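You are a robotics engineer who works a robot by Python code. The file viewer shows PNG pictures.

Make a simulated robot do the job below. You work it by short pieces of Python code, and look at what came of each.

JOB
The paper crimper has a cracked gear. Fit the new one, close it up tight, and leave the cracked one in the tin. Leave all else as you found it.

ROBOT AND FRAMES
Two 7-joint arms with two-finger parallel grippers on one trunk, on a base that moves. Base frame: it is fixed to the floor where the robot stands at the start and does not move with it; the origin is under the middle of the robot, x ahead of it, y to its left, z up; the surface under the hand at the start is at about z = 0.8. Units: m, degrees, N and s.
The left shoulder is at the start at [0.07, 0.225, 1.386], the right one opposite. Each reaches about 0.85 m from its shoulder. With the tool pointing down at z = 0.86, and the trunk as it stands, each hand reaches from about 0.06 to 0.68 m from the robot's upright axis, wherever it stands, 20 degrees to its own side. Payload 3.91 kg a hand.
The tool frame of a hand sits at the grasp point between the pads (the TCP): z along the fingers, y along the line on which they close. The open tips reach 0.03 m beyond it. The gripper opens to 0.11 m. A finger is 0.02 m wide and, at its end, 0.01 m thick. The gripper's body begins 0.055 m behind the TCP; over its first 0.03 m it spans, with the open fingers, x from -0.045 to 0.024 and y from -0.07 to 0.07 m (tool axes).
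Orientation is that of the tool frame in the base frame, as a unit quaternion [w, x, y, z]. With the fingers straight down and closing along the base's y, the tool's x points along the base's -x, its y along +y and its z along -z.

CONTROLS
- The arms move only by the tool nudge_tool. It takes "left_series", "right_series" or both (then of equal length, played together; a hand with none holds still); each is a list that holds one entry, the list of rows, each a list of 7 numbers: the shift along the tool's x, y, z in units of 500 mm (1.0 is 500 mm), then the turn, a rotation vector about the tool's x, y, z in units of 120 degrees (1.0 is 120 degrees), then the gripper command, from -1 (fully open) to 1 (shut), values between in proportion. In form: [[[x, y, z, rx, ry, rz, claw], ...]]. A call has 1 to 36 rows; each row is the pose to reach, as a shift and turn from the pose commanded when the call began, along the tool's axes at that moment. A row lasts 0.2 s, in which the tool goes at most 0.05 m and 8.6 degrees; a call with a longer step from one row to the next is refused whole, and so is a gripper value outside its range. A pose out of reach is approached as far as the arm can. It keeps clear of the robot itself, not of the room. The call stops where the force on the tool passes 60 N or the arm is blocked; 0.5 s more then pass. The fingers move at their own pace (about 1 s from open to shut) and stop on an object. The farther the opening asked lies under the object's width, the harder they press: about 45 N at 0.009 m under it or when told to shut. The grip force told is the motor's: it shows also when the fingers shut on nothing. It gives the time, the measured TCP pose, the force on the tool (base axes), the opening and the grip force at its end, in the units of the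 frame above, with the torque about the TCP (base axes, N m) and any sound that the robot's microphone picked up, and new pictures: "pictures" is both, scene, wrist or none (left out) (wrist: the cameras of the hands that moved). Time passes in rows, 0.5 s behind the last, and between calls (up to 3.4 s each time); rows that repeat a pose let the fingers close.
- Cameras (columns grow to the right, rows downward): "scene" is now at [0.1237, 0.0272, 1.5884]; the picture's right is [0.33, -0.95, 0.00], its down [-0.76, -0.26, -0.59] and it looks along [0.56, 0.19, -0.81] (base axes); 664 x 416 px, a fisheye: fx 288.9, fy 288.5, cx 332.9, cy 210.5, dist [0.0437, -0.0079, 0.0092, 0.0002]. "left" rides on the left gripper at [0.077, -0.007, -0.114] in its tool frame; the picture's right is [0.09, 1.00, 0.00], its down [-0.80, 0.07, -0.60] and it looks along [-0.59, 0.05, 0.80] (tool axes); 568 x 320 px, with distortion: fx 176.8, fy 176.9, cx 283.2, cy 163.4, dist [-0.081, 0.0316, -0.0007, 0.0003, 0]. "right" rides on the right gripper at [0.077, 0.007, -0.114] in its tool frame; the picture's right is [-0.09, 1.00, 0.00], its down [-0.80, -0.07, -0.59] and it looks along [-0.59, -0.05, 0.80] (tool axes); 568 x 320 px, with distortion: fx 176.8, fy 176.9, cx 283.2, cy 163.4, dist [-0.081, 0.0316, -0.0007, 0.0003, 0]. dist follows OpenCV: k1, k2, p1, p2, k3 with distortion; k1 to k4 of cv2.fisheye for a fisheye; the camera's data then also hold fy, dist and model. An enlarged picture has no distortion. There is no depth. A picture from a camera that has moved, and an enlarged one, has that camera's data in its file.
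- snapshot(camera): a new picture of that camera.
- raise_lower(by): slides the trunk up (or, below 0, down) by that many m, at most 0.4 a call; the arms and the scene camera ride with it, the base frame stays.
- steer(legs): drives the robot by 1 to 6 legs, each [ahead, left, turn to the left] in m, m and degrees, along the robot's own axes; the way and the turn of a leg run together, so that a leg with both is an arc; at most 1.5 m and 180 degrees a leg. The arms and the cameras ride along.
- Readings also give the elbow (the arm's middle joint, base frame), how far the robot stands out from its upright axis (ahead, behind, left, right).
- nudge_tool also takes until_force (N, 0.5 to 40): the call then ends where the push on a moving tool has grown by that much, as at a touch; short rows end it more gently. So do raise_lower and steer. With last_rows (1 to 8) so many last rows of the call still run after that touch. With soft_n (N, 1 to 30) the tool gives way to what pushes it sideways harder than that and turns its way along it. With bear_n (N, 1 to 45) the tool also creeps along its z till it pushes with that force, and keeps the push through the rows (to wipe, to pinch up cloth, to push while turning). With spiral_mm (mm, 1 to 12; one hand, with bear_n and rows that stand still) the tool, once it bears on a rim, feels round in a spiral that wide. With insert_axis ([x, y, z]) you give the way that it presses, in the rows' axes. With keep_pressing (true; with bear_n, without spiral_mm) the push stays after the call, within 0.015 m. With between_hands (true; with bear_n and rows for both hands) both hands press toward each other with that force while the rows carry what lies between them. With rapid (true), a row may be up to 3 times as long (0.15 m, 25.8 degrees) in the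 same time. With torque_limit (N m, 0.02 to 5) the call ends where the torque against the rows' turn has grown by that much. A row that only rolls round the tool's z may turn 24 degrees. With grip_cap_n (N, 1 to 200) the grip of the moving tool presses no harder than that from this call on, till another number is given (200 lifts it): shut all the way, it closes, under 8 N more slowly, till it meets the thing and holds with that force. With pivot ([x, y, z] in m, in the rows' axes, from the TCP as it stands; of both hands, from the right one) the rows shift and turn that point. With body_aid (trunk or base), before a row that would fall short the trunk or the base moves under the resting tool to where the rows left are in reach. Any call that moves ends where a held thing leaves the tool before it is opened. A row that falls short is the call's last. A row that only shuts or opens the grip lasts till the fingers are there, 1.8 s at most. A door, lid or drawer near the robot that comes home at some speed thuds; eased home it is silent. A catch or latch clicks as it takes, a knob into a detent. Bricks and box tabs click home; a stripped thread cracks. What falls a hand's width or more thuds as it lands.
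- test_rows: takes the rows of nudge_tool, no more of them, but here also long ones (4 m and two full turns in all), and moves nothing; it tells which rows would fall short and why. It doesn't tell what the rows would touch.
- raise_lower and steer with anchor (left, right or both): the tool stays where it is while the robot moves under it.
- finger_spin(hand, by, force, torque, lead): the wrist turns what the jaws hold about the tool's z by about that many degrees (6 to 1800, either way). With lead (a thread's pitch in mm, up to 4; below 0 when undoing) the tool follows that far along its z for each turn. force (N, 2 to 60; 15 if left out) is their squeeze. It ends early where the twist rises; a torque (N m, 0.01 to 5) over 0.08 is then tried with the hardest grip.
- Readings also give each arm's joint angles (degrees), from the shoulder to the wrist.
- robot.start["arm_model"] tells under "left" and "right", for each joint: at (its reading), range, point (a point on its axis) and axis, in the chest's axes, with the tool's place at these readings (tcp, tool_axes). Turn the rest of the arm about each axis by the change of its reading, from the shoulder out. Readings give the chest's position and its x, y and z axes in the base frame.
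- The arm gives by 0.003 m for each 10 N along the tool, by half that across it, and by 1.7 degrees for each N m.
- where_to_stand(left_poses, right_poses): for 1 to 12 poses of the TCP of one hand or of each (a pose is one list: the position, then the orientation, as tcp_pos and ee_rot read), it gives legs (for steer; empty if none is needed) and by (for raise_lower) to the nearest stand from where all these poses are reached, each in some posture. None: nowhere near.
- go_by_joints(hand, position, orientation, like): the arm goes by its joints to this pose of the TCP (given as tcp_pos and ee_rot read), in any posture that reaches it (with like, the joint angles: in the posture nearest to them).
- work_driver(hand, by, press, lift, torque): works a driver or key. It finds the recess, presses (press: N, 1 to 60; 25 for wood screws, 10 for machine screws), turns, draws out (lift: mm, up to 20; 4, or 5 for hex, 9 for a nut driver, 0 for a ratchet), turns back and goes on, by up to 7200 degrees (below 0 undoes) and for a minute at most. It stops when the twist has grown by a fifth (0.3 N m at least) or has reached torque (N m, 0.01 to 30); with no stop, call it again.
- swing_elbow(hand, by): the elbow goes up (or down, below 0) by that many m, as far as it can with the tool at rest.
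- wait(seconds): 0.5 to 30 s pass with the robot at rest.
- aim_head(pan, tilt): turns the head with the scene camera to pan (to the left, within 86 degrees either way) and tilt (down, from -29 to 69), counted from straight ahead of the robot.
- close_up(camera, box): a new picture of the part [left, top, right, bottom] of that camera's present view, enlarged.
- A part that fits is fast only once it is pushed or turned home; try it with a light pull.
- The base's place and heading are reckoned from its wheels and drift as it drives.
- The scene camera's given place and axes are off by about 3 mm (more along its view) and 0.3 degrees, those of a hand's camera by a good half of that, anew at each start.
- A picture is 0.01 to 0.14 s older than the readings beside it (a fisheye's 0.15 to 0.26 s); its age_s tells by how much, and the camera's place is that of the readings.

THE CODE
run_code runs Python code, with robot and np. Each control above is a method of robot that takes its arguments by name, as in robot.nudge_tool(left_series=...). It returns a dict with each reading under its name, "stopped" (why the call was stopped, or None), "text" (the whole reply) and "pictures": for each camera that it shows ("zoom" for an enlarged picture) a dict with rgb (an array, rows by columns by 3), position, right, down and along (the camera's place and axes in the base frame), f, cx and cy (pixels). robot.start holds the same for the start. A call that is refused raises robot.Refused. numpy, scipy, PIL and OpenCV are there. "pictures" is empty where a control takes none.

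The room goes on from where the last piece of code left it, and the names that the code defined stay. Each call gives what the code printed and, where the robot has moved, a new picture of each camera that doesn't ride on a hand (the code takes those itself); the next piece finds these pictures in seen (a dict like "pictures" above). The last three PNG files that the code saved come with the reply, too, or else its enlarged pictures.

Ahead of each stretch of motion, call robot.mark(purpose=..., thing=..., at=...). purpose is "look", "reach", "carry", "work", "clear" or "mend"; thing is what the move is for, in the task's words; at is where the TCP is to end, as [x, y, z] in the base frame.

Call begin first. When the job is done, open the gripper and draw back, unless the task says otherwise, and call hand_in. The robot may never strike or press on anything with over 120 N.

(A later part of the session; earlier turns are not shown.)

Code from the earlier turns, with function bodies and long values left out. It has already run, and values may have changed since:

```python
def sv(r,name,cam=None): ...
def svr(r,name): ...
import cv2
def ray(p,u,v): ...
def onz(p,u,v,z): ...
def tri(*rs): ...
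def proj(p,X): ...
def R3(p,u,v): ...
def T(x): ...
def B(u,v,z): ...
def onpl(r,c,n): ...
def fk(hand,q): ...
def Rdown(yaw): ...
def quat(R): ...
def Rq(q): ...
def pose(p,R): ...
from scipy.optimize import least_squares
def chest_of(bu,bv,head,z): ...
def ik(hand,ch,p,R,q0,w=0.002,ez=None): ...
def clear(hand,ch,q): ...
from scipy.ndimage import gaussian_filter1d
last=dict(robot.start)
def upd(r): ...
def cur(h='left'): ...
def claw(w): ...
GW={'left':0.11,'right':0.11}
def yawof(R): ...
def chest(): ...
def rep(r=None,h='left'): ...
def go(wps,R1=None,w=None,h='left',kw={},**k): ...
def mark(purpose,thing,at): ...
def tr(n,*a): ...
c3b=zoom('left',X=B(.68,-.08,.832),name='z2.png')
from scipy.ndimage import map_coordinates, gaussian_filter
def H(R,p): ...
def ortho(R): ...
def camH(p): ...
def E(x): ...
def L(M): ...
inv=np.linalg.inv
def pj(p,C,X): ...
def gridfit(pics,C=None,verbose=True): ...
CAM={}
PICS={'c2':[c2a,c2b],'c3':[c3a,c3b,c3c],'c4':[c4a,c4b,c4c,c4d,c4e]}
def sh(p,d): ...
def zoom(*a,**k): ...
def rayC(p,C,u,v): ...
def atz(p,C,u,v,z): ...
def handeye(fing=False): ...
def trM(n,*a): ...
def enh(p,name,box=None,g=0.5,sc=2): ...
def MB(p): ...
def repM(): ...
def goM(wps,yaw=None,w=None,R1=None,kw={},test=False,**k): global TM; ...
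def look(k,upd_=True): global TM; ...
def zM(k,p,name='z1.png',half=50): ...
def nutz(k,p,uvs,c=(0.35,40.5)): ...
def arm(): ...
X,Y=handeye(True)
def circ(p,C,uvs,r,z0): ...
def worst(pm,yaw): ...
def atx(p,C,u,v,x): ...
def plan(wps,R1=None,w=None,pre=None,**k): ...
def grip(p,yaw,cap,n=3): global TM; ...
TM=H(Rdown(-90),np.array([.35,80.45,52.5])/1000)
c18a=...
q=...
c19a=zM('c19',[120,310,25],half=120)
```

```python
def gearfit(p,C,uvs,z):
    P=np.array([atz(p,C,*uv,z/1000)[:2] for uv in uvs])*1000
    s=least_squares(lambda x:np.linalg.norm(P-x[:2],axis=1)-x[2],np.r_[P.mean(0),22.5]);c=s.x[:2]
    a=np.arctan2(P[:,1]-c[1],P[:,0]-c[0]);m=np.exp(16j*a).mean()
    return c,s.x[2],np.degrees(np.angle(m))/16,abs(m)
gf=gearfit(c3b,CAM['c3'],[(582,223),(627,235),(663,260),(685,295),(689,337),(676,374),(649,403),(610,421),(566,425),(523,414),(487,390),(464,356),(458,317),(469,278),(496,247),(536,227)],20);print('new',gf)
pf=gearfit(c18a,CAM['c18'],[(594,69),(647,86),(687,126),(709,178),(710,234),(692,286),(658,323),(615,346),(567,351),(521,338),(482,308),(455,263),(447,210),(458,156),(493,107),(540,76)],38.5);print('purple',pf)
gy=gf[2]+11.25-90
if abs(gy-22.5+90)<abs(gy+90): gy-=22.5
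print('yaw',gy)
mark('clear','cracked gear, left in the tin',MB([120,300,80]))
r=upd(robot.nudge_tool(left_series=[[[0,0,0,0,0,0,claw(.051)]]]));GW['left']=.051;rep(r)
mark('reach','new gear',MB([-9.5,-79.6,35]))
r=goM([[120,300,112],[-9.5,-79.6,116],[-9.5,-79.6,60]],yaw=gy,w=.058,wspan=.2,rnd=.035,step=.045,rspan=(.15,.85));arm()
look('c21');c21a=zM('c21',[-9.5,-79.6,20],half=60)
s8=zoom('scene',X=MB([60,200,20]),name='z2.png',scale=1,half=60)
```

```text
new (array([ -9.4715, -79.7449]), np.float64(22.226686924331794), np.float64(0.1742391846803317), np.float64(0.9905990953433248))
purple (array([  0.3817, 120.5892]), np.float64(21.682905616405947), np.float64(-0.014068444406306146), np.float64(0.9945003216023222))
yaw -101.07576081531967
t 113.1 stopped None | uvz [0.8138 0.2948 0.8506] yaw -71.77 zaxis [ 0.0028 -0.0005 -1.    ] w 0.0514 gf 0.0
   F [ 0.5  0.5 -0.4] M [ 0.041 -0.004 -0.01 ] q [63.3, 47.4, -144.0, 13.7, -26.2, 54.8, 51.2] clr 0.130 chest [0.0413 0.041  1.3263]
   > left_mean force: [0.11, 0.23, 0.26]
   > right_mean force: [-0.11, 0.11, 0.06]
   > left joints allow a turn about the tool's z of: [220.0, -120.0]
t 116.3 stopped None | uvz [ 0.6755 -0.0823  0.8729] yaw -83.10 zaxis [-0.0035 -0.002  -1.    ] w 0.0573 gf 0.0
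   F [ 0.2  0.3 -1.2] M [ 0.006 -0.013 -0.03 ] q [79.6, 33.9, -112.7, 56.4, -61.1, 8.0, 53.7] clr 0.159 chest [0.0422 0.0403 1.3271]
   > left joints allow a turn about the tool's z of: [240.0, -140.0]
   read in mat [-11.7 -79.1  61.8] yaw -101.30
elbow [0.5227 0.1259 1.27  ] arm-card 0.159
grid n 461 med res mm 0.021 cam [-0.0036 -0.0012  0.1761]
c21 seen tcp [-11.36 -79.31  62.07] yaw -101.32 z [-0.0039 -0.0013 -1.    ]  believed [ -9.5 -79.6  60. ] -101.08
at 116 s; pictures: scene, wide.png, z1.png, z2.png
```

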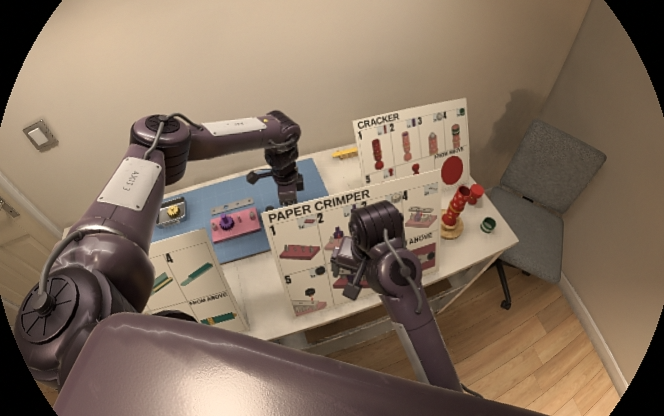

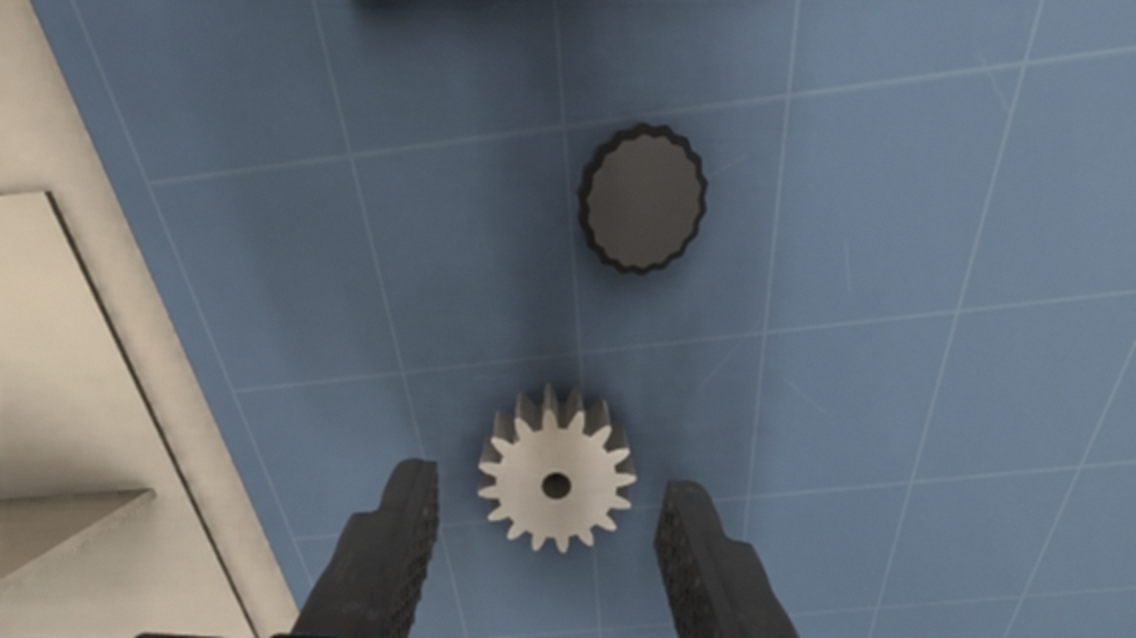

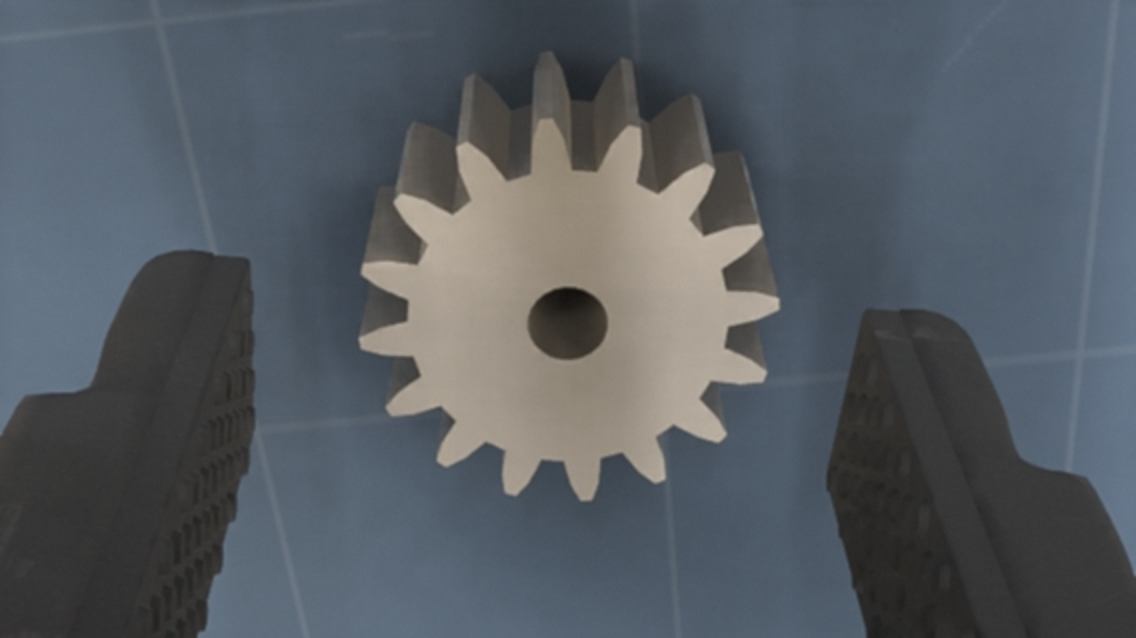

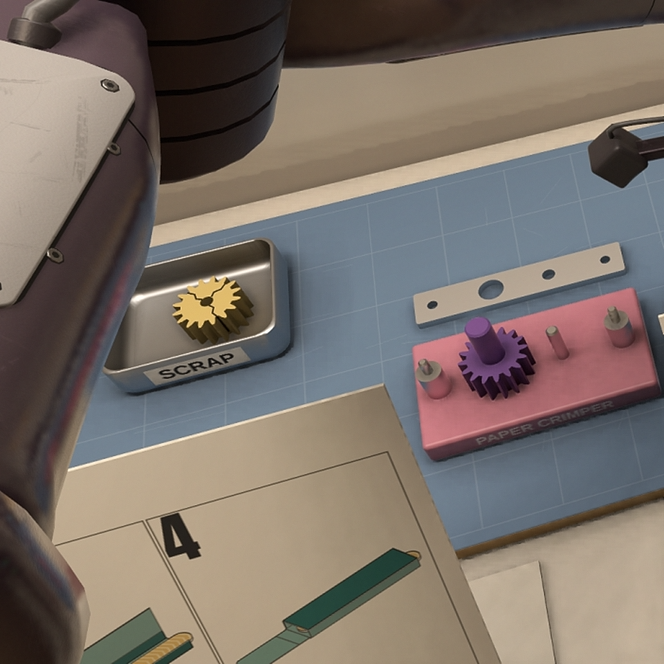

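```python
gf=gearfit(c21a,CAM['c21'],[(548,119),(634,126),(710,165),(762,229),(779,304),(766,376),(723,439),(659,483),(586,501),(511,495),(442,465),(388,412),(360,343),(362,268),(398,197),(464,143)],20);print(gf, atz(c21a,CAM['c21'],567.5,323.5,.02)*1000)
print('nut',atz(PICS['c21'][0],CAM['c21'],643,201,.022)*1000)
tgt=np.r_[gf[0],34.5]/1000;gy=gf[2]-101.25
rows=plan([tgt+[0,0,.015],tgt],Rdown(gy),None,start=(TM[:3,3],TM[:3,:3]),step=.012,rnd=.005)
rows+=[rows[-1][:6]+[1.0]]*3
r=upd(robot.nudge_tool(left_series=[rows],grip_cap_n=22));GW['left']=0.;TM=H(Rdown(gy),tgt);rep(r)
look('c22');c22a=zM('c22',[-9.5,-79.6,20],half=60)
```

```text
(array([ -9.5733, -79.6756]), np.float64(22.093511468419823), np.float64(-0.10351784581070833), np.float64(0.9958798591177125)) [ -9.6076 -79.5813  20.    ]
nut [ 15.1317 -14.5013  22.    ]
t 119.8 stopped None | uvz [ 0.6774 -0.0837  0.8438] yaw -82.94 zaxis [-0.0027  0.0008 -1.    ] w 0.0425 gf 20.0
   F [-0.3 -0.1  2.9] M [0.048 0.079 0.02 ] q [76.0, 30.4, -113.3, 50.0, -58.5, 9.0, 52.1] clr 0.139 chest [0.0419 0.0405 1.3272]
   > left_mean force: [0.78, 0.0, 1.01]
   > right_mean force: [-0.03, 0.11, -0.06]
   > left joints allow a turn about the tool's z of: [240.0, -140.0]
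grid n 386 med res mm 0.020 cam [-0.0021 -0.0024  0.1478]
c22 seen tcp [ -9.44 -80.01  33.44] yaw -101.27 z [-0.0007  0.0032 -1.    ]  believed [ -9.57 -79.68  34.5 ] -101.35
at 120 s; pictures: scene, wide.png, z1.png
```

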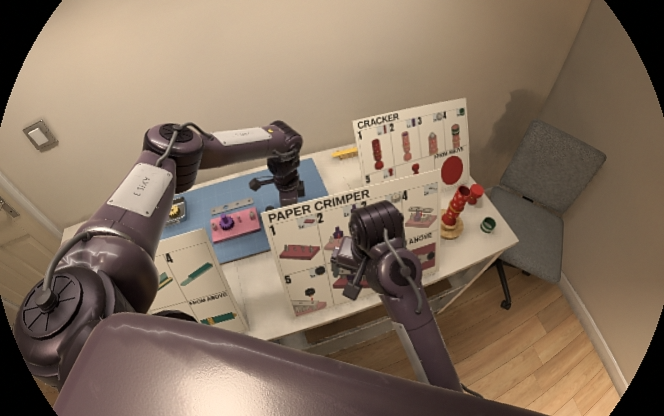

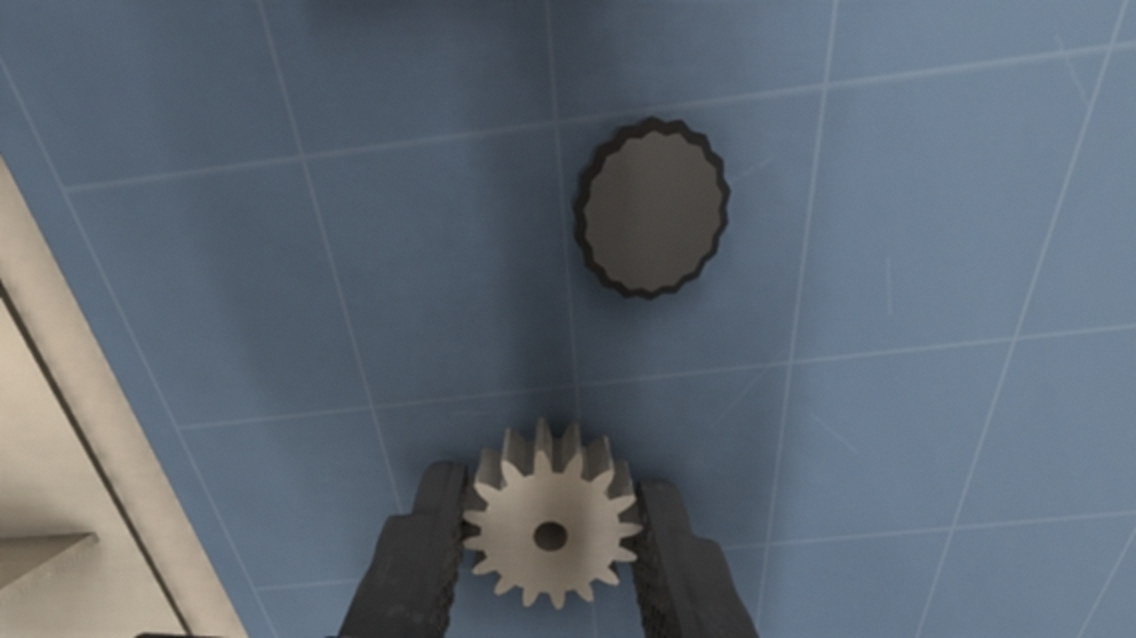

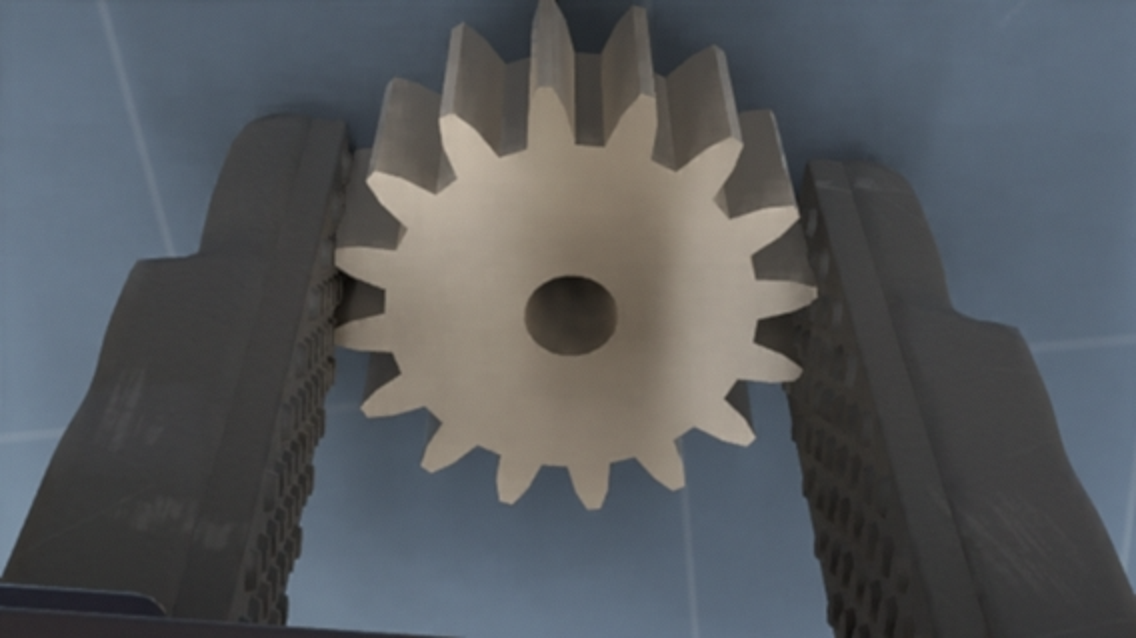

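```python
gf=gearfit(c22a,CAM['c22'],[(545,87),(647,94),(737,140),(797,211),(817,295),(801,375),(751,443),(678,489),(594,509),(505,503),(426,470),(364,412),(334,337),(336,255),(371,175),(447,115)],20);print(gf, atz(c22a,CAM['c22'],570.5,315.5,.02)*1000)
Gt=inv(TM)@np.r_[gf[0]/1000,0.02,1];Gb=inv(TM)@np.r_[gf[0]/1000,0.0,1];print('gear in tool',Gt*1000,Gb*1000)
yaw_ins=yawof(TM[:3,:3])+(11.25-gf[2]);print(yaw_ins)
c22g=zoom('left',uv=(286,138),half=55,name=None)
mark('carry','new gear, onto its pin in the paper crimper',MB([.4,80.5,52]))
r=goM([[-9.4,-80,100],[.4,80.2,104],[.4,80.2,85]],yaw=yaw_ins,rnd=.028,step=.03,rspan=(.15,.85),hold=1);arm()
look('c23');c23a=zM('c23',[0,105,45],half=100);c23g=zoom('left',uv=(286,138),half=55,name='z2.png')
def shift(a,b,box):
    g=lambda p:cv2.GaussianBlur(cv2.cvtColor(p['rgb'],cv2.COLOR_RGB2GRAY).astype(np.float32),(0,0),1.5)
    e=lambda x:np.hypot(cv2.Sobel(x,cv2.CV_32F,1,0),cv2.Sobel(x,cv2.CV_32F,0,1))
    A=e(g(a))[box[1]:box[3],box[0]:box[2]];Bm=e(g(b))[box[1]-25:box[3]+25,box[0]-25:box[2]+25]
    m=cv2.matchTemplate(Bm,A,cv2.TM_CCOEFF_NORMED);_,v,_,l=cv2.minMaxLoc(m);return np.array(l)-25,v
print('slip px',shift(c22g,c23g,(400,100,740,560)))
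print('gear bottom',(TM@Gb)*1000,'top',(TM@Gt)*1000)
```

```text
(array([ -9.1023, -79.1631]), np.float64(22.027731918015238), np.float64(-0.13037916720237203), np.float64(0.9956966578506642)) [ -9.2678 -79.0338  20.    ]
gear in tool [   0.8543    0.1804   13.4425 1000.    ] [   0.7935    0.2069   33.4424 1000.    ]
-89.88502390421245
t 123.2 stopped None | uvz [0.6901 0.0787 0.8953] yaw -71.70 zaxis [ 0.0023 -0.0033 -1.    ] w 0.0425 gf 19.7
   F [ 0.3 -0.7 -0.2] M [-0.006  0.013  0.01 ] q [83.7, 61.0, -113.9, 75.7, -60.3, 3.8, 55.1] clr 0.176 chest [0.0407 0.0415 1.3262]
   > left joints allow a turn about the tool's z of: [240.0, -120.0]
   read in mat [ 0.6 82.1 84.2] yaw -89.89
elbow [0.5148 0.2632 1.2987] arm-card 0.18
grid n 417 med res mm 0.027 cam [-0.0071  0.1594  0.1984]
c23 seen tcp [ 1.44 81.27 84.54] yaw -89.99 z [ 0.0041 -0.0025 -1.    ]  believed [ 0.4 80.2 85. ] -89.89
slip px (array([0, 0]), 0.8598846197128296)
gear bottom [   1.7843   81.9747   51.0931 1000.    ] top [   1.676    82.0862   71.0925 1000.    ]
at 123 s; pictures: scene, wide.png, z1.png, z2.png
```

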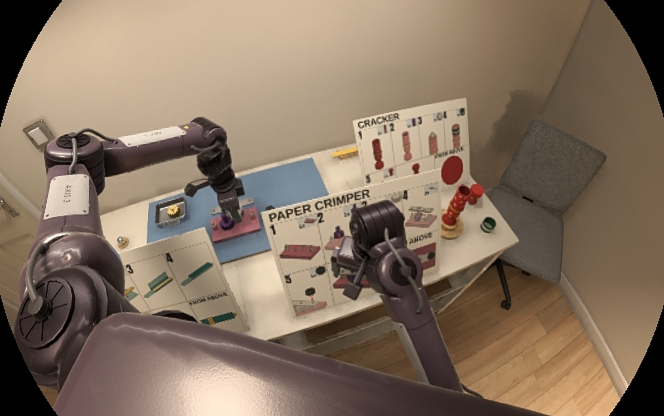

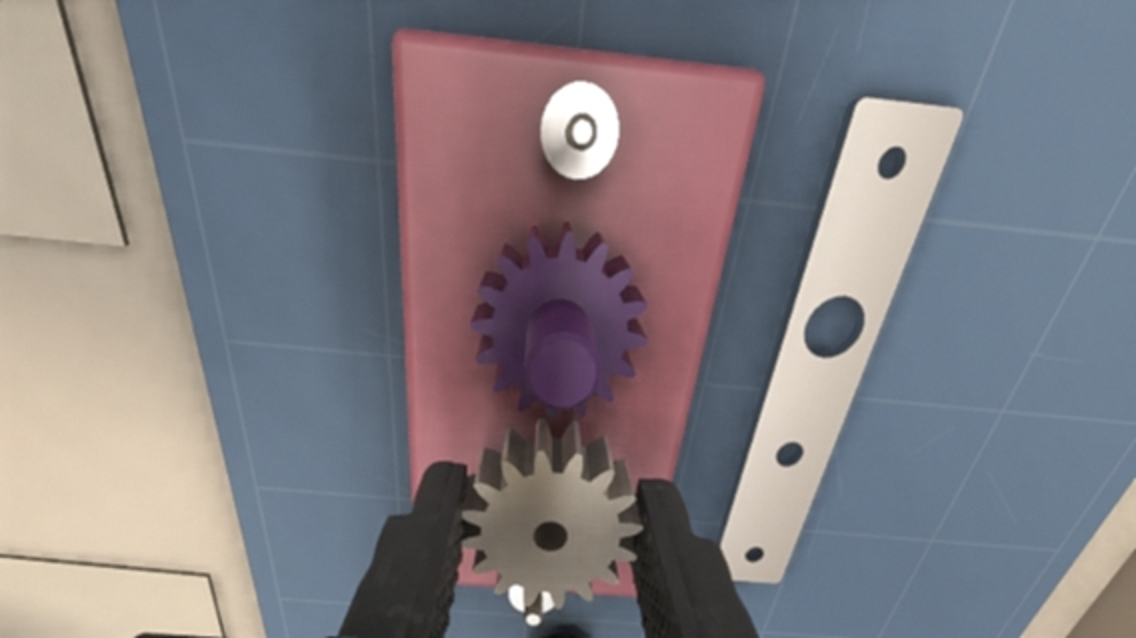

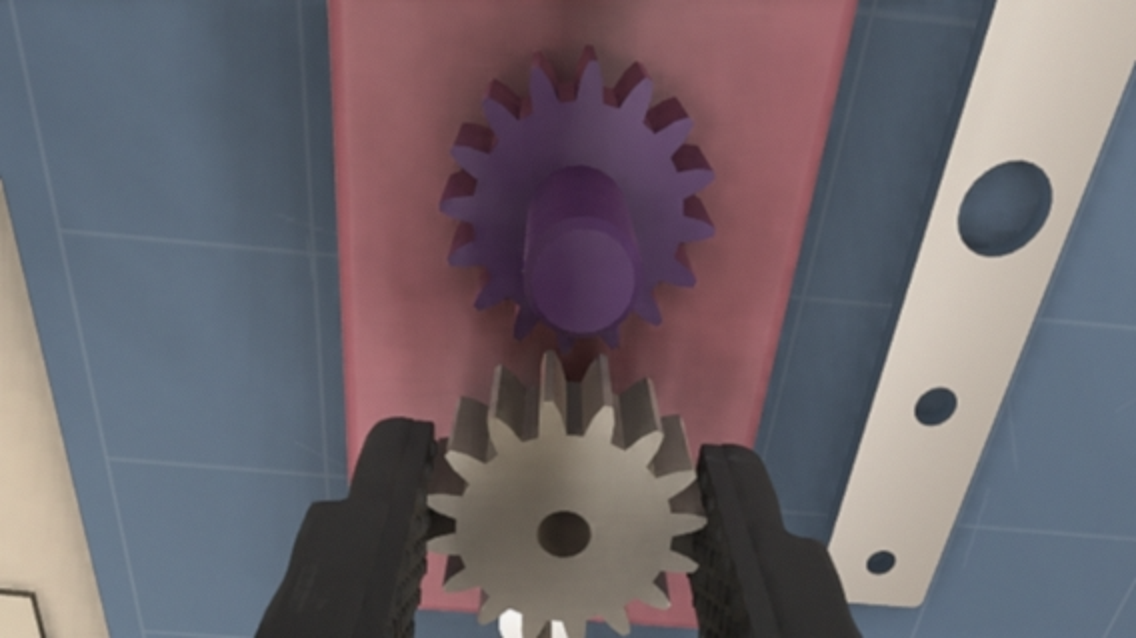

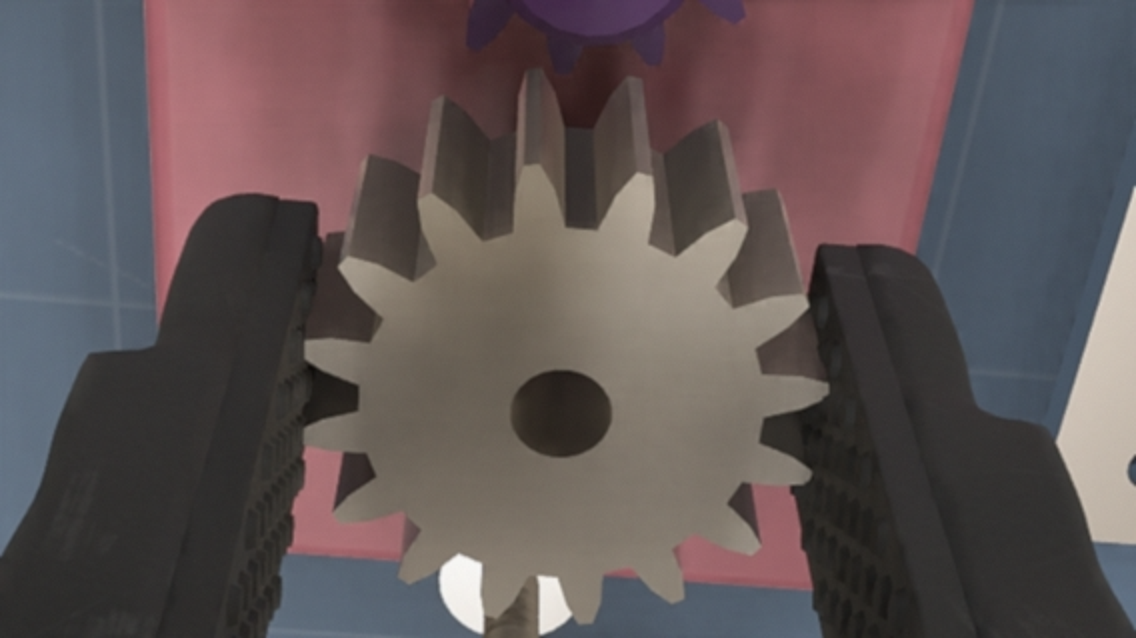

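```python
Gb=np.array([.00085,.0001,.03344,1])
def tcp_for(pt_tool,target,yaw): return np.array(target)-Rdown(yaw)@pt_tool[:3]*1000
r=goM([tcp_for(Gb,[.42,80.5,49],-90)],yaw=-90,step=.002,hold=1)
M=look('c24',False);e=(M@Gb)[:3]*1000;print('gear bottom',e)
if np.linalg.norm(e[:2]-[.42,80.5])<.7:
    TM=M
    r=goM([tcp_for(Gb,[.42,80.5,47],-90),tcp_for(Gb,[.42,80.5,15],-90)],yaw=-90,step=.003,rnd=.001,kw=dict(until_force=5))
    M=look('c25',False);print('gear bottom',(M@Gb)[:3]*1000);c25a=zM('c25',[0,92,38],half=75)
```

```text
t 123.9 stopped None | uvz [0.6893 0.0752 0.8918] yaw -71.70 zaxis [ 0.0051 -0.0038 -1.    ] w 0.0425 gf 20.0
   F [-0.7 -0.7 -0.9] M [-0.031  0.032  0.02 ] q [83.2, 60.5, -113.8, 75.4, -59.9, 3.7, 55.3] clr 0.176 chest [0.0408 0.0415 1.3262]
   > left joints allow a turn about the tool's z of: [240.0, -120.0]
   read in mat [-0.1 78.5 80.7] yaw -89.89
grid n 407 med res mm 0.025 cam [-0.0078  0.157   0.1955]
c24 seen tcp [ 0.82 78.85 81.59] yaw -90.02 z [ 0.0044 -0.0024 -1.    ]  believed [ 0.32 79.65 82.44] -90.00
gear bottom [ 1.0704 79.6193 48.1488]
at 124 s; pictures: scene, wide.png
```

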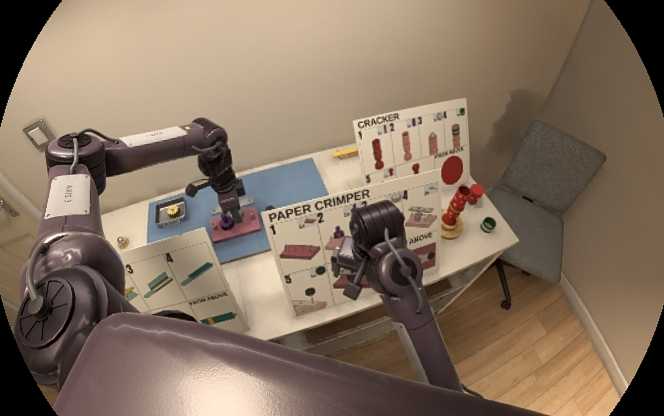

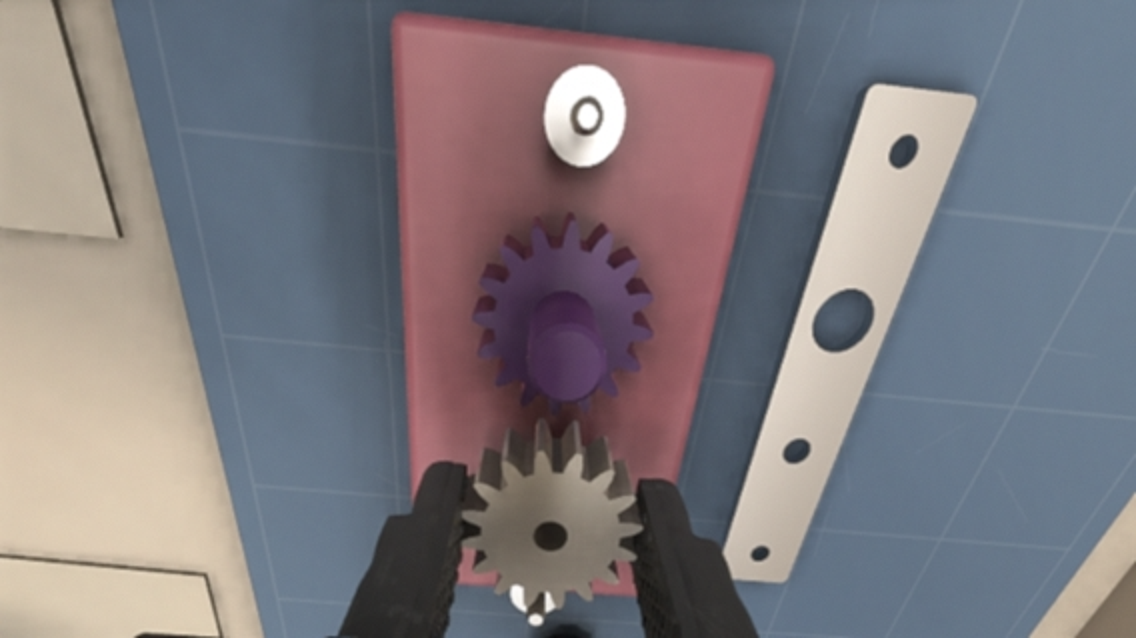

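```python
TM=CAM['c24']@inv(X)
p=TM[:3,3]*1000+[-.6,.6,0]
rows=plan([p/1000],None,None,start=(TM[:3,3],TM[:3,:3]))
R0=TM[:3,:3]
for dz in [0,.8,2,3.5,5.5,8,10.5,13,16,19,22,25,27.5,29.5,31,32.5]:
    rows.append([float(x) for x in R0.T@np.array([-.6,.6,-dz])/500]+[0,0,0,1.])
r=upd(robot.nudge_tool(left_series=[rows],until_force=5));rep(r);repM()
M=look('c25');print('gear bottom',(M@Gb)[:3]*1000);c25a=zM('c25',[0,92,38],half=75)
c25g=zoom('left',uv=(286,138),half=55,name=None);print('slip px',shift(c22g,c25g,(330,470,800,610)))
```

```text
t 128.1 stopped stopped in row 17 (left hand): the force on the tool changed by as much as was asked; the commanded pose now lies on the row's line, as far along as the tool got | uvz [0.6904 0.0763 0.8623] yaw -71.77 zaxis [-0.0044 -0.0007 -1.    ] w 0.0425 gf 19.5
   F [-0.9 -0.7 -0.3] M [0.01  0.028 0.   ] q [78.9, 57.7, -113.9, 70.8, -56.5, 4.8, 54.5] clr 0.160 chest [0.0403 0.0413 1.3262]
   > left joints allow a turn about the tool's z of: [240.0, -130.0]
   > stopped in row 17 (left hand): the force on the tool changed by as much as was asked; the commanded pose now lies on the row's line, as far along as the tool got
   read in mat [ 1.  79.7 51.2] yaw -89.96
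grid n 270 med res mm 0.022 cam [-0.0071  0.1578  0.1657]
c25 seen tcp [ 0.46 79.96 51.53] yaw -89.97 z [-0.0049  0.0003 -1.    ]  believed [ 0.82 78.85 81.59] -90.02
gear bottom [ 0.3939 80.8204 18.0861]
slip px (array([0, 0]), 0.6771518588066101)
at 128 s; pictures: scene, wide.png, z1.png
```

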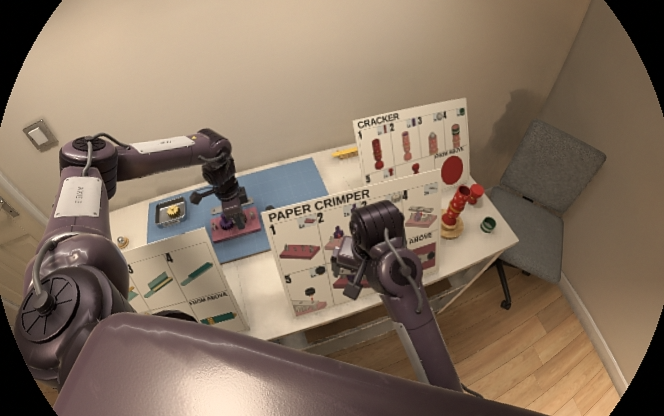

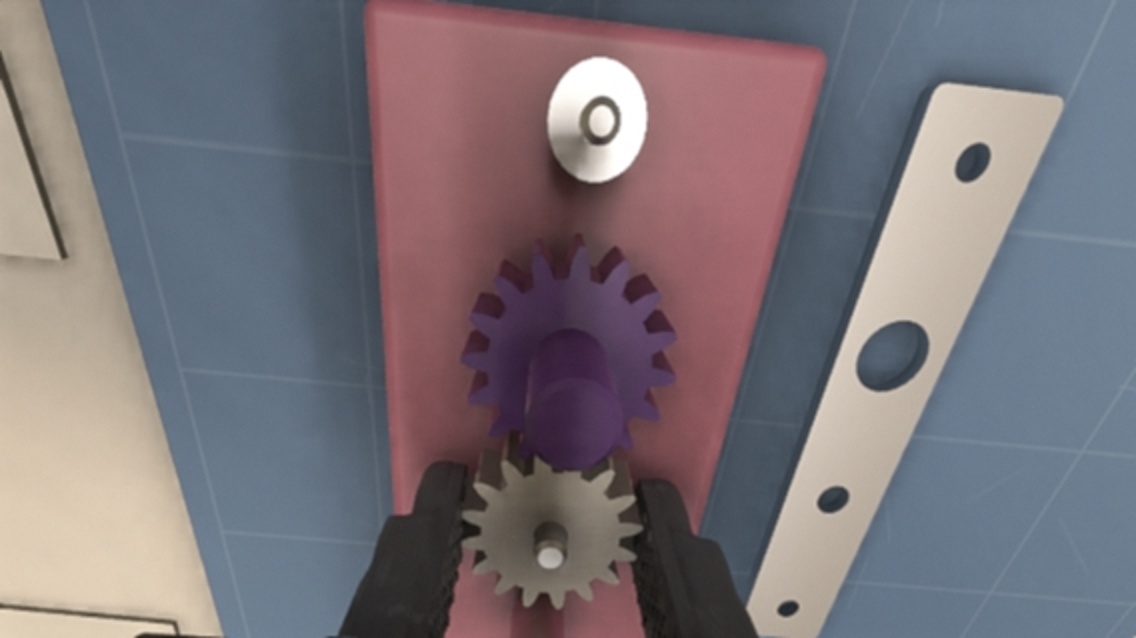

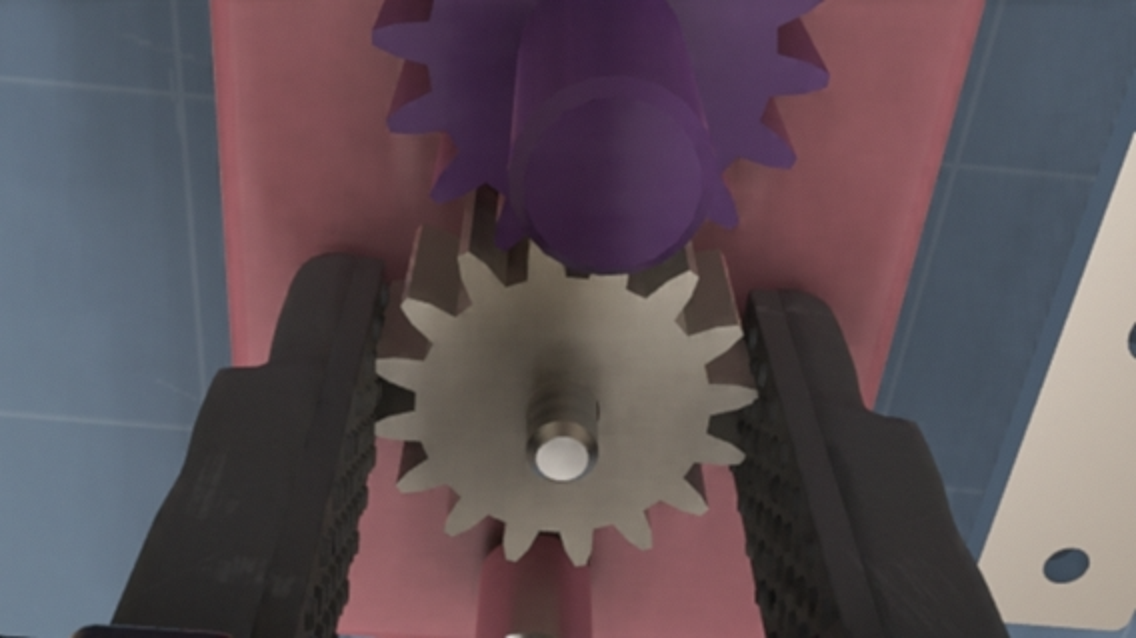

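```python
hs=np.array([atz(PICS['c25'][0],CAM['c25'],*uv,.006)*1000 for uv in [(973,162),(892,356.5),(833,499),(788,608)]]);print(hs)
pc=hs.mean(0);d=hs[0]-hs[3];pyaw=np.degrees(np.arctan2(d[1],d[0]))-180;print(pc,pyaw)
mark('clear','new gear',MB([.4,80,90]))
r=upd(robot.nudge_tool(left_series=[[[0,0,0,0,0,0,claw(.054)]]]));GW['left']=.054;rep(r)
mark('reach','bridge plate',MB([pc[0],pc[1],31]))
r=goM([[.45,80,102],[pc[0],pc[1],98],[pc[0],pc[1],42]],yaw=pyaw,w=.038,wspan=.4,rnd=.022,step=.028,hold=1);arm()
look('c26');c26a=zM('c26',[0,105,38],half=95);c26b=zM('c26',[81,120,6],half=110,name='z2.png')
```

```text
[[ 82.4802 161.6026   6.    ]
 [ 82.3755 121.6057   6.    ]
 [ 82.3694  81.6383   6.    ]
 [ 82.4053  41.6516   6.    ]]
[ 82.4076 101.6246   6.    ] -90.03573575811826
t 128.8 stopped None | uvz [0.6908 0.0757 0.8619] yaw -71.86 zaxis [-0.0005 -0.0028 -1.    ] w 0.0543 gf 0.1
   F [-0.3  0.4  0.5] M [ 0.016  0.016 -0.01 ] q [78.9, 57.7, -113.8, 71.0, -56.4, 4.6, 54.7] clr 0.160 chest [0.0409 0.0413 1.3262]
   > left_mean force: [-0.14, -0.17, 0.79]
   > right_mean force: [0.04, -0.03, 0.13]
   > left joints allow a turn about the tool's z of: [240.0, -130.0]
t 131.4 stopped None | uvz [0.7727 0.0967 0.8532] yaw -71.77 zaxis [ 0.0062 -0.0054 -1.    ] w 0.0393 gf 0.1
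   F [ 0.4  0.6 -0.2] M [0.029 0.022 0.   ] q [73.8, 44.4, -114.1, 37.9, -56.9, 19.0, 40.5] clr 0.165 chest [0.041  0.0412 1.3262]
   > left joints allow a turn about the tool's z of: [230.0, -160.0]
   read in mat [ 82.9 101.3  42.2] yaw -89.96
elbow [0.5263 0.1849 1.2541] arm-card 0.165
grid n 251 med res mm 0.021 cam [0.0746 0.1797 0.1561]
c26 seen tcp [ 83.24 101.43  42.26] yaw -89.98 z [ 0.0047 -0.0034 -1.    ]  believed [ 82.41 101.62  42.  ] -90.04
at 131 s; pictures: scene, wide.png, z1.png, z2.png
```

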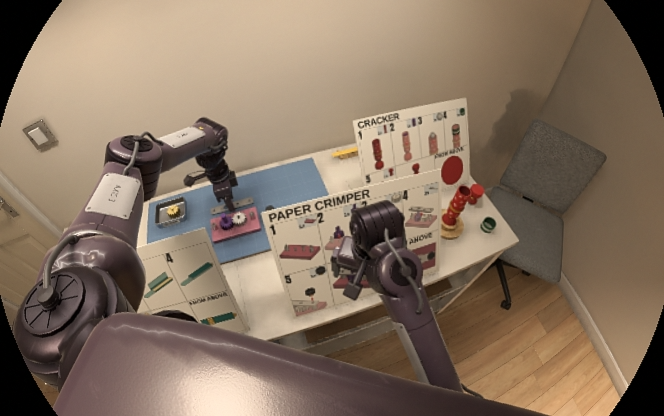

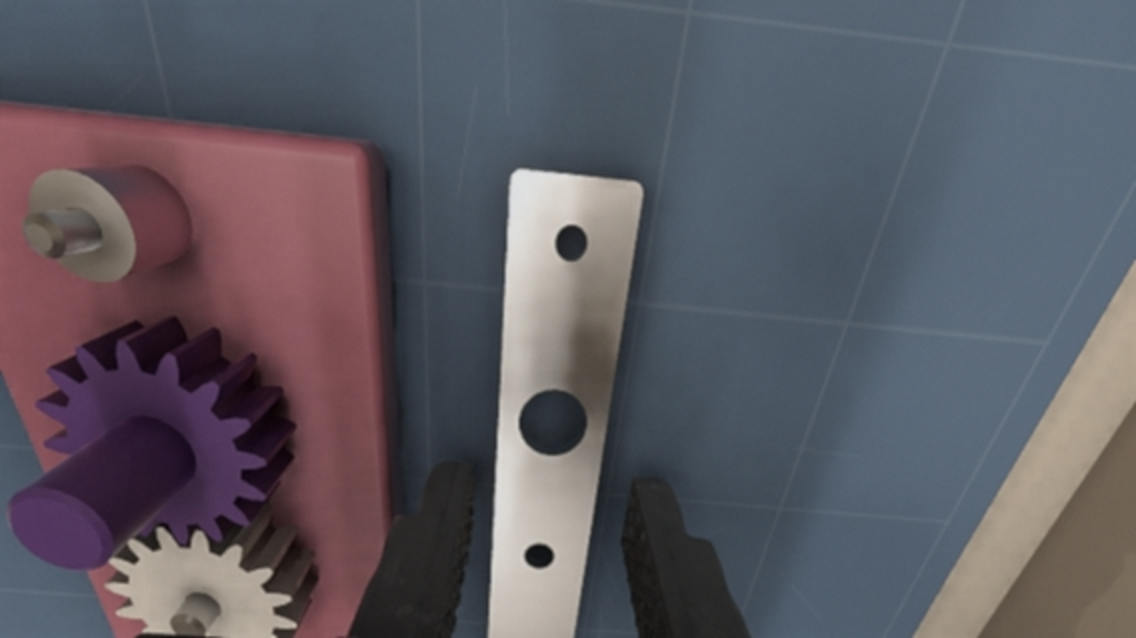

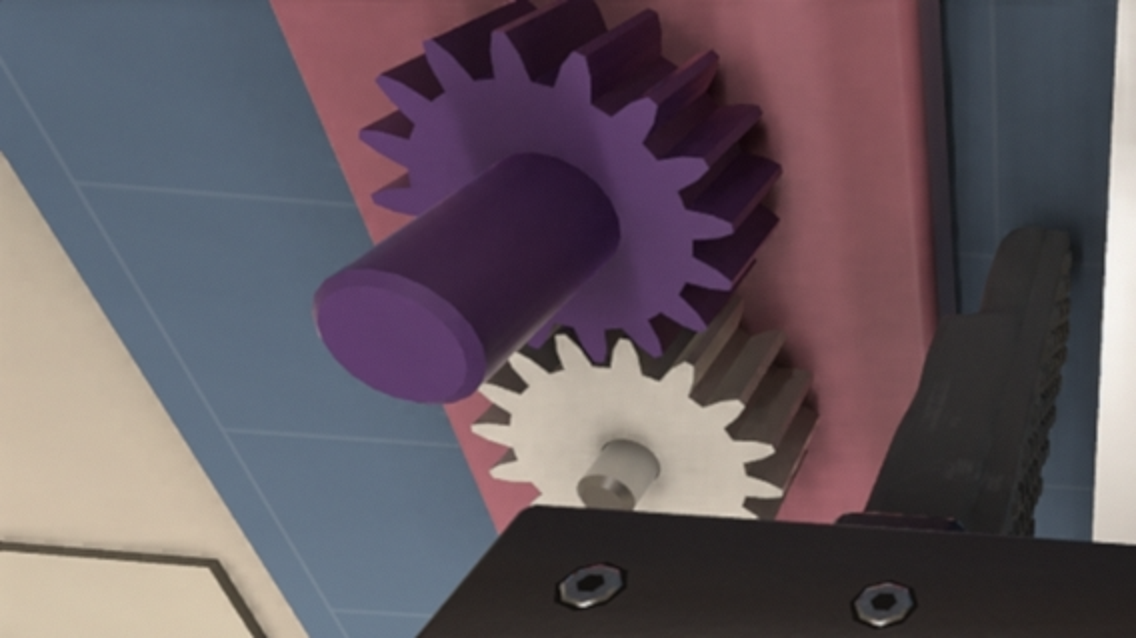

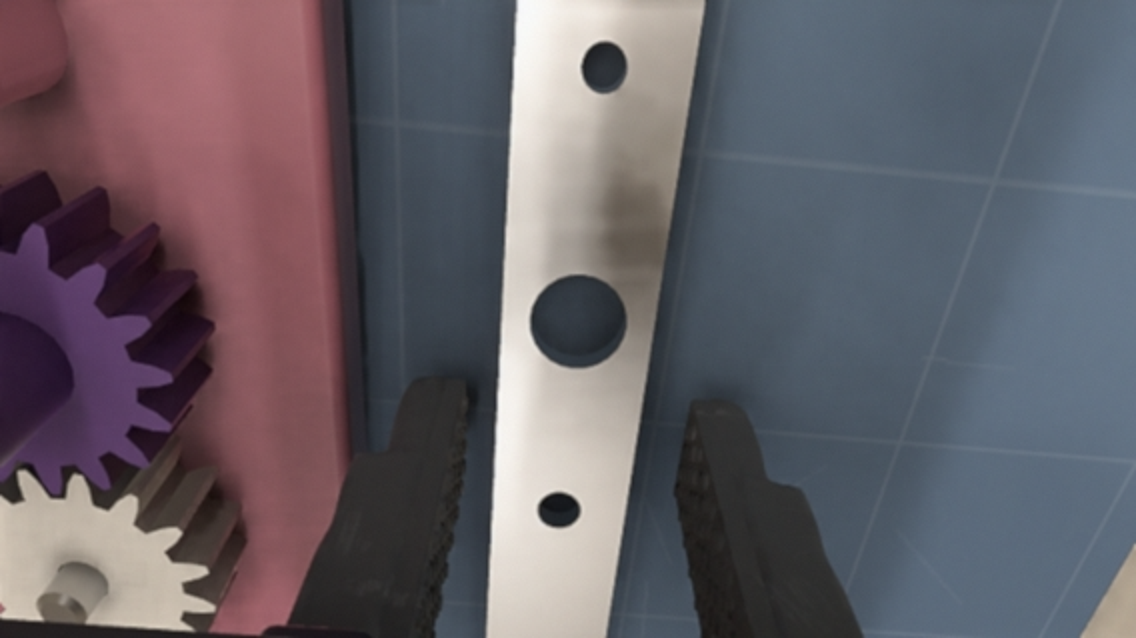

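```python
h1=trM('h1',('c25',PICS['c25'][0],(973,162)),('c26',c26b,(604,67.5)))
h2=trM('h2',('c25',PICS['c25'][0],(892,356.5)),('c26',c26b,(578.5,322)))
h3=trM('h3',('c25',PICS['c25'][0],(833,499)),('c26',c26b,(559,510)))
pc=(h2+h3)/2*1000;d=h1-h3;pyaw=np.degrees(np.arctan2(d[1],d[0]))-180;print(pc,pyaw)
tgt=np.r_[pc[:2],31.2]/1000
rows=plan([tgt],Rdown(pyaw),None,start=(TM[:3,3],TM[:3,:3]),step=.006)
rows+=[rows[-1][:6]+[1.0]]*3
r=upd(robot.nudge_tool(left_series=[rows],grip_cap_n=30));GW['left']=0.;TM=H(Rdown(pyaw),tgt);rep(r)
look('c27');c27g=zoom('left',uv=(288,100),half=115,name='z1.png')
```

```text
h1 [ 82.29 161.57   6.36] [0.02 0.02]
h2 [ 82.41 121.6    5.93] [0.01 0.01]
h3 [82.34 81.63  6.12] [0.06 0.06]
[ 82.3749 101.6155   6.0215] -89.96500000342351
t 133.7 stopped None | uvz [0.7726 0.0957 0.8424] yaw -71.77 zaxis [ 0.0012 -0.0016 -1.    ] w 0.0262 gf 25.2
   F [-0.   0.2  3.2] M [ 0.139 -0.058 -0.03 ] q [72.2, 42.5, -114.4, 34.7, -56.2, 20.3, 40.2] clr 0.157 chest [0.0409 0.0412 1.3262]
   > left_mean force: [0.37, 0.12, 1.67]
   > right_mean force: [-0.11, -0.1, 0.26]
   > left joints allow a turn about the tool's z of: [230.0, -160.0]
grid n 230 med res mm 0.019 cam [0.0742 0.1797 0.1465]
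c27 seen tcp [ 82.56 101.99  32.29] yaw -89.95 z [ 0.0015  0.0016 -1.    ]  believed [ 82.37 101.62  31.2 ] -89.97
at 134 s; pictures: scene, wide.png, z1.png
```

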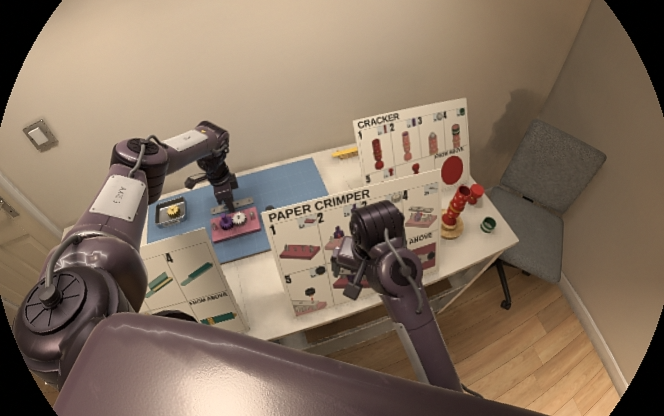

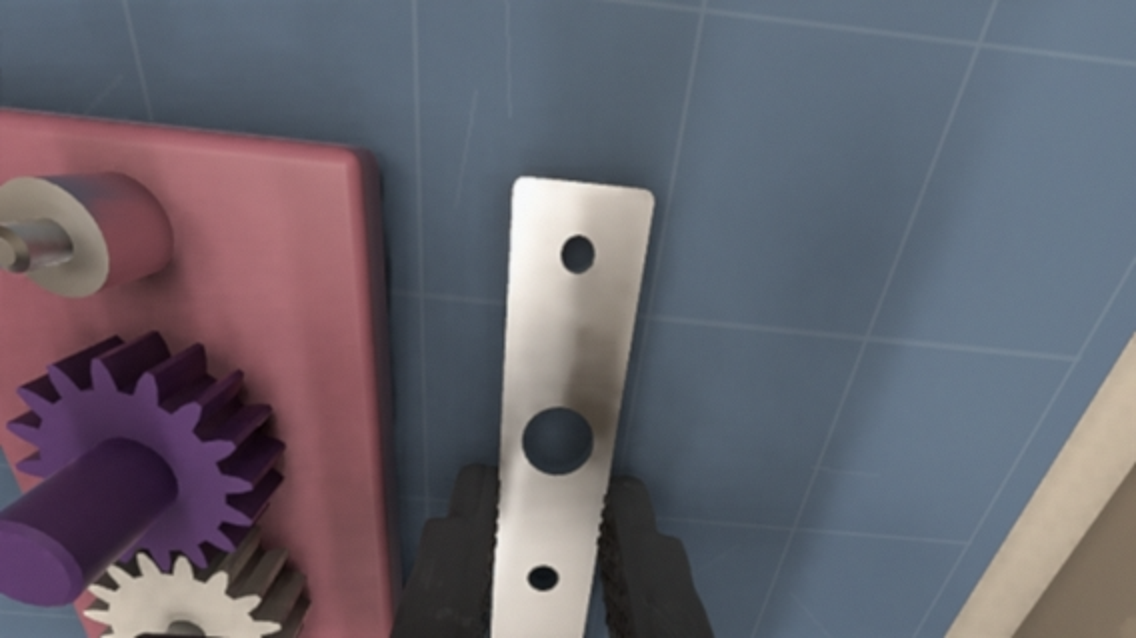

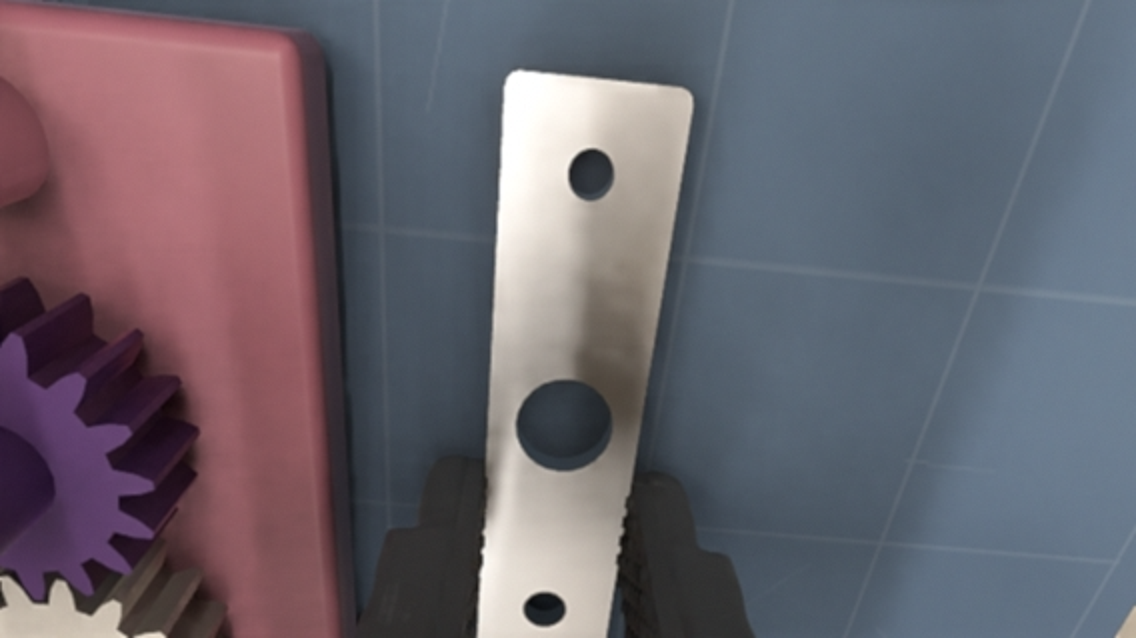

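```python
def holefit(p,C,uv,z,rmm):
    # centre of a dark hole's rim in the plane z (m) of frame C
    g=cv2.GaussianBlur(cv2.cvtColor(p['rgb'],cv2.COLOR_RGB2GRAY).astype(np.float32),(0,0),1.0)
    c=atz(p,C,*uv,z)
    for it in range(3):
        a=np.linspace(0,2*np.pi,72,endpoint=False);rs=np.arange(rmm-1.0,rmm+1.2,.02)/1000;P=[]
        for t in a:
            Xs=c+rs[:,None]*np.array([np.cos(t),np.sin(t),0]);q=pj(p,C,Xs)[0]
            v=map_coordinates(g,[q[:,1],q[:,0]],order=1);dv=gaussian_filter1d(v,4,order=1);P.append(Xs[dv.argmax()][:2])
        P=np.array(P)*1000
        s=least_squares(lambda x:np.linalg.norm(P-x[:2],axis=1)-x[2],np.r_[c[:2]*1000,rmm],loss='cauchy',f_scale=.05);c=np.r_[s.x[:2]/1000,z]
    return c,s.x[2],pj(p,C,c)[0][0]
HUV=[((591,174),3.3),((564,425),8.5),((545,609),4.3)]
hm=[holefit(c27g,CAM['c27'],uv,.006,rr) for uv,rr in HUV]
for h in hm: print(h[0]*1000,h[1:],(inv(TM)@np.r_[h[0],1])*1000)
mark('carry','bridge plate, back onto the paper crimper',MB([.4,100.7,71]))
r=goM([[82.5,102,112],[.4,100.7,112],[.4,100.7,104.5]],yaw=-90.05,rnd=.03,step=.022,hold=1);arm()
look('c28');c28g=zoom('left',uv=(288,100),half=115,name='z1.png')
ht=[holefit(c28g,X,uv,.0263,rr) for uv,rr in HUV]
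for h in ht: print(h[0]*1000,h[1:],(TM@np.r_[h[0],1])*1000)
s8=zoom('scene',X=MB([0,100,50]),name='z2.png',scale=1)
```

```text
[ 82.5704 161.4861   6.    ] (np.float64(3.432674763926312), array([590.7462, 174.8093])) [  59.4519    0.0236   26.391  1000.    ]
[ 82.666  121.5138   6.    ] (np.float64(8.619750641130416), array([563.8173, 426.5454])) [  19.4797    0.0834   26.3265 1000.    ]
[82.7411 81.4594  6.    ] (np.float64(4.310561803606365), array([544.1845, 609.1385])) [ -20.5748    0.1226   26.2618 1000.    ]
t 136.0 stopped None | uvz [0.6889 0.096  0.9148] yaw -71.77 zaxis [ 0.  0. -1.] w 0.0262 gf 25.9
   F [ 0.7 -0.2 -1.3] M [-0.013 -0.006  0.   ] q [85.3, 65.4, -112.0, 78.9, -63.7, 2.8, 53.3] clr 0.172 chest [0.0417 0.0405 1.3251]
   > left joints allow a turn about the tool's z of: [230.0, -120.0]
   read in mat [ -0.9  99.3 103.7] yaw -89.96
elbow [0.5105 0.287  1.3069] arm-card 0.191
grid n 542 med res mm 0.023 cam [-0.0087  0.1778  0.2178]
c28 seen tcp [ -0.59 100.02 103.58] yaw -89.98 z [-0.0007  0.0012 -1.    ]  believed [  0.4 100.7 104.5] -90.05
[59.4511 -0.0103 26.3   ] (np.float64(3.4305264307613403), array([590.5463, 174.8856])) [  -0.646   159.5041   77.3509 1000.    ]
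[19.5056  0.0442 26.3   ] (np.float64(8.592333075002431), array([563.6163, 426.4483])) [  -0.5756  119.5586   77.3041 1000.    ]
[-20.5951   0.1357  26.3   ] (np.float64(4.36101522975346), array([544.239 , 609.1172])) [  -0.4683   79.4579   77.2571 1000.    ]
at 136 s; pictures: scene, wide.png, z1.png, z2.png
```

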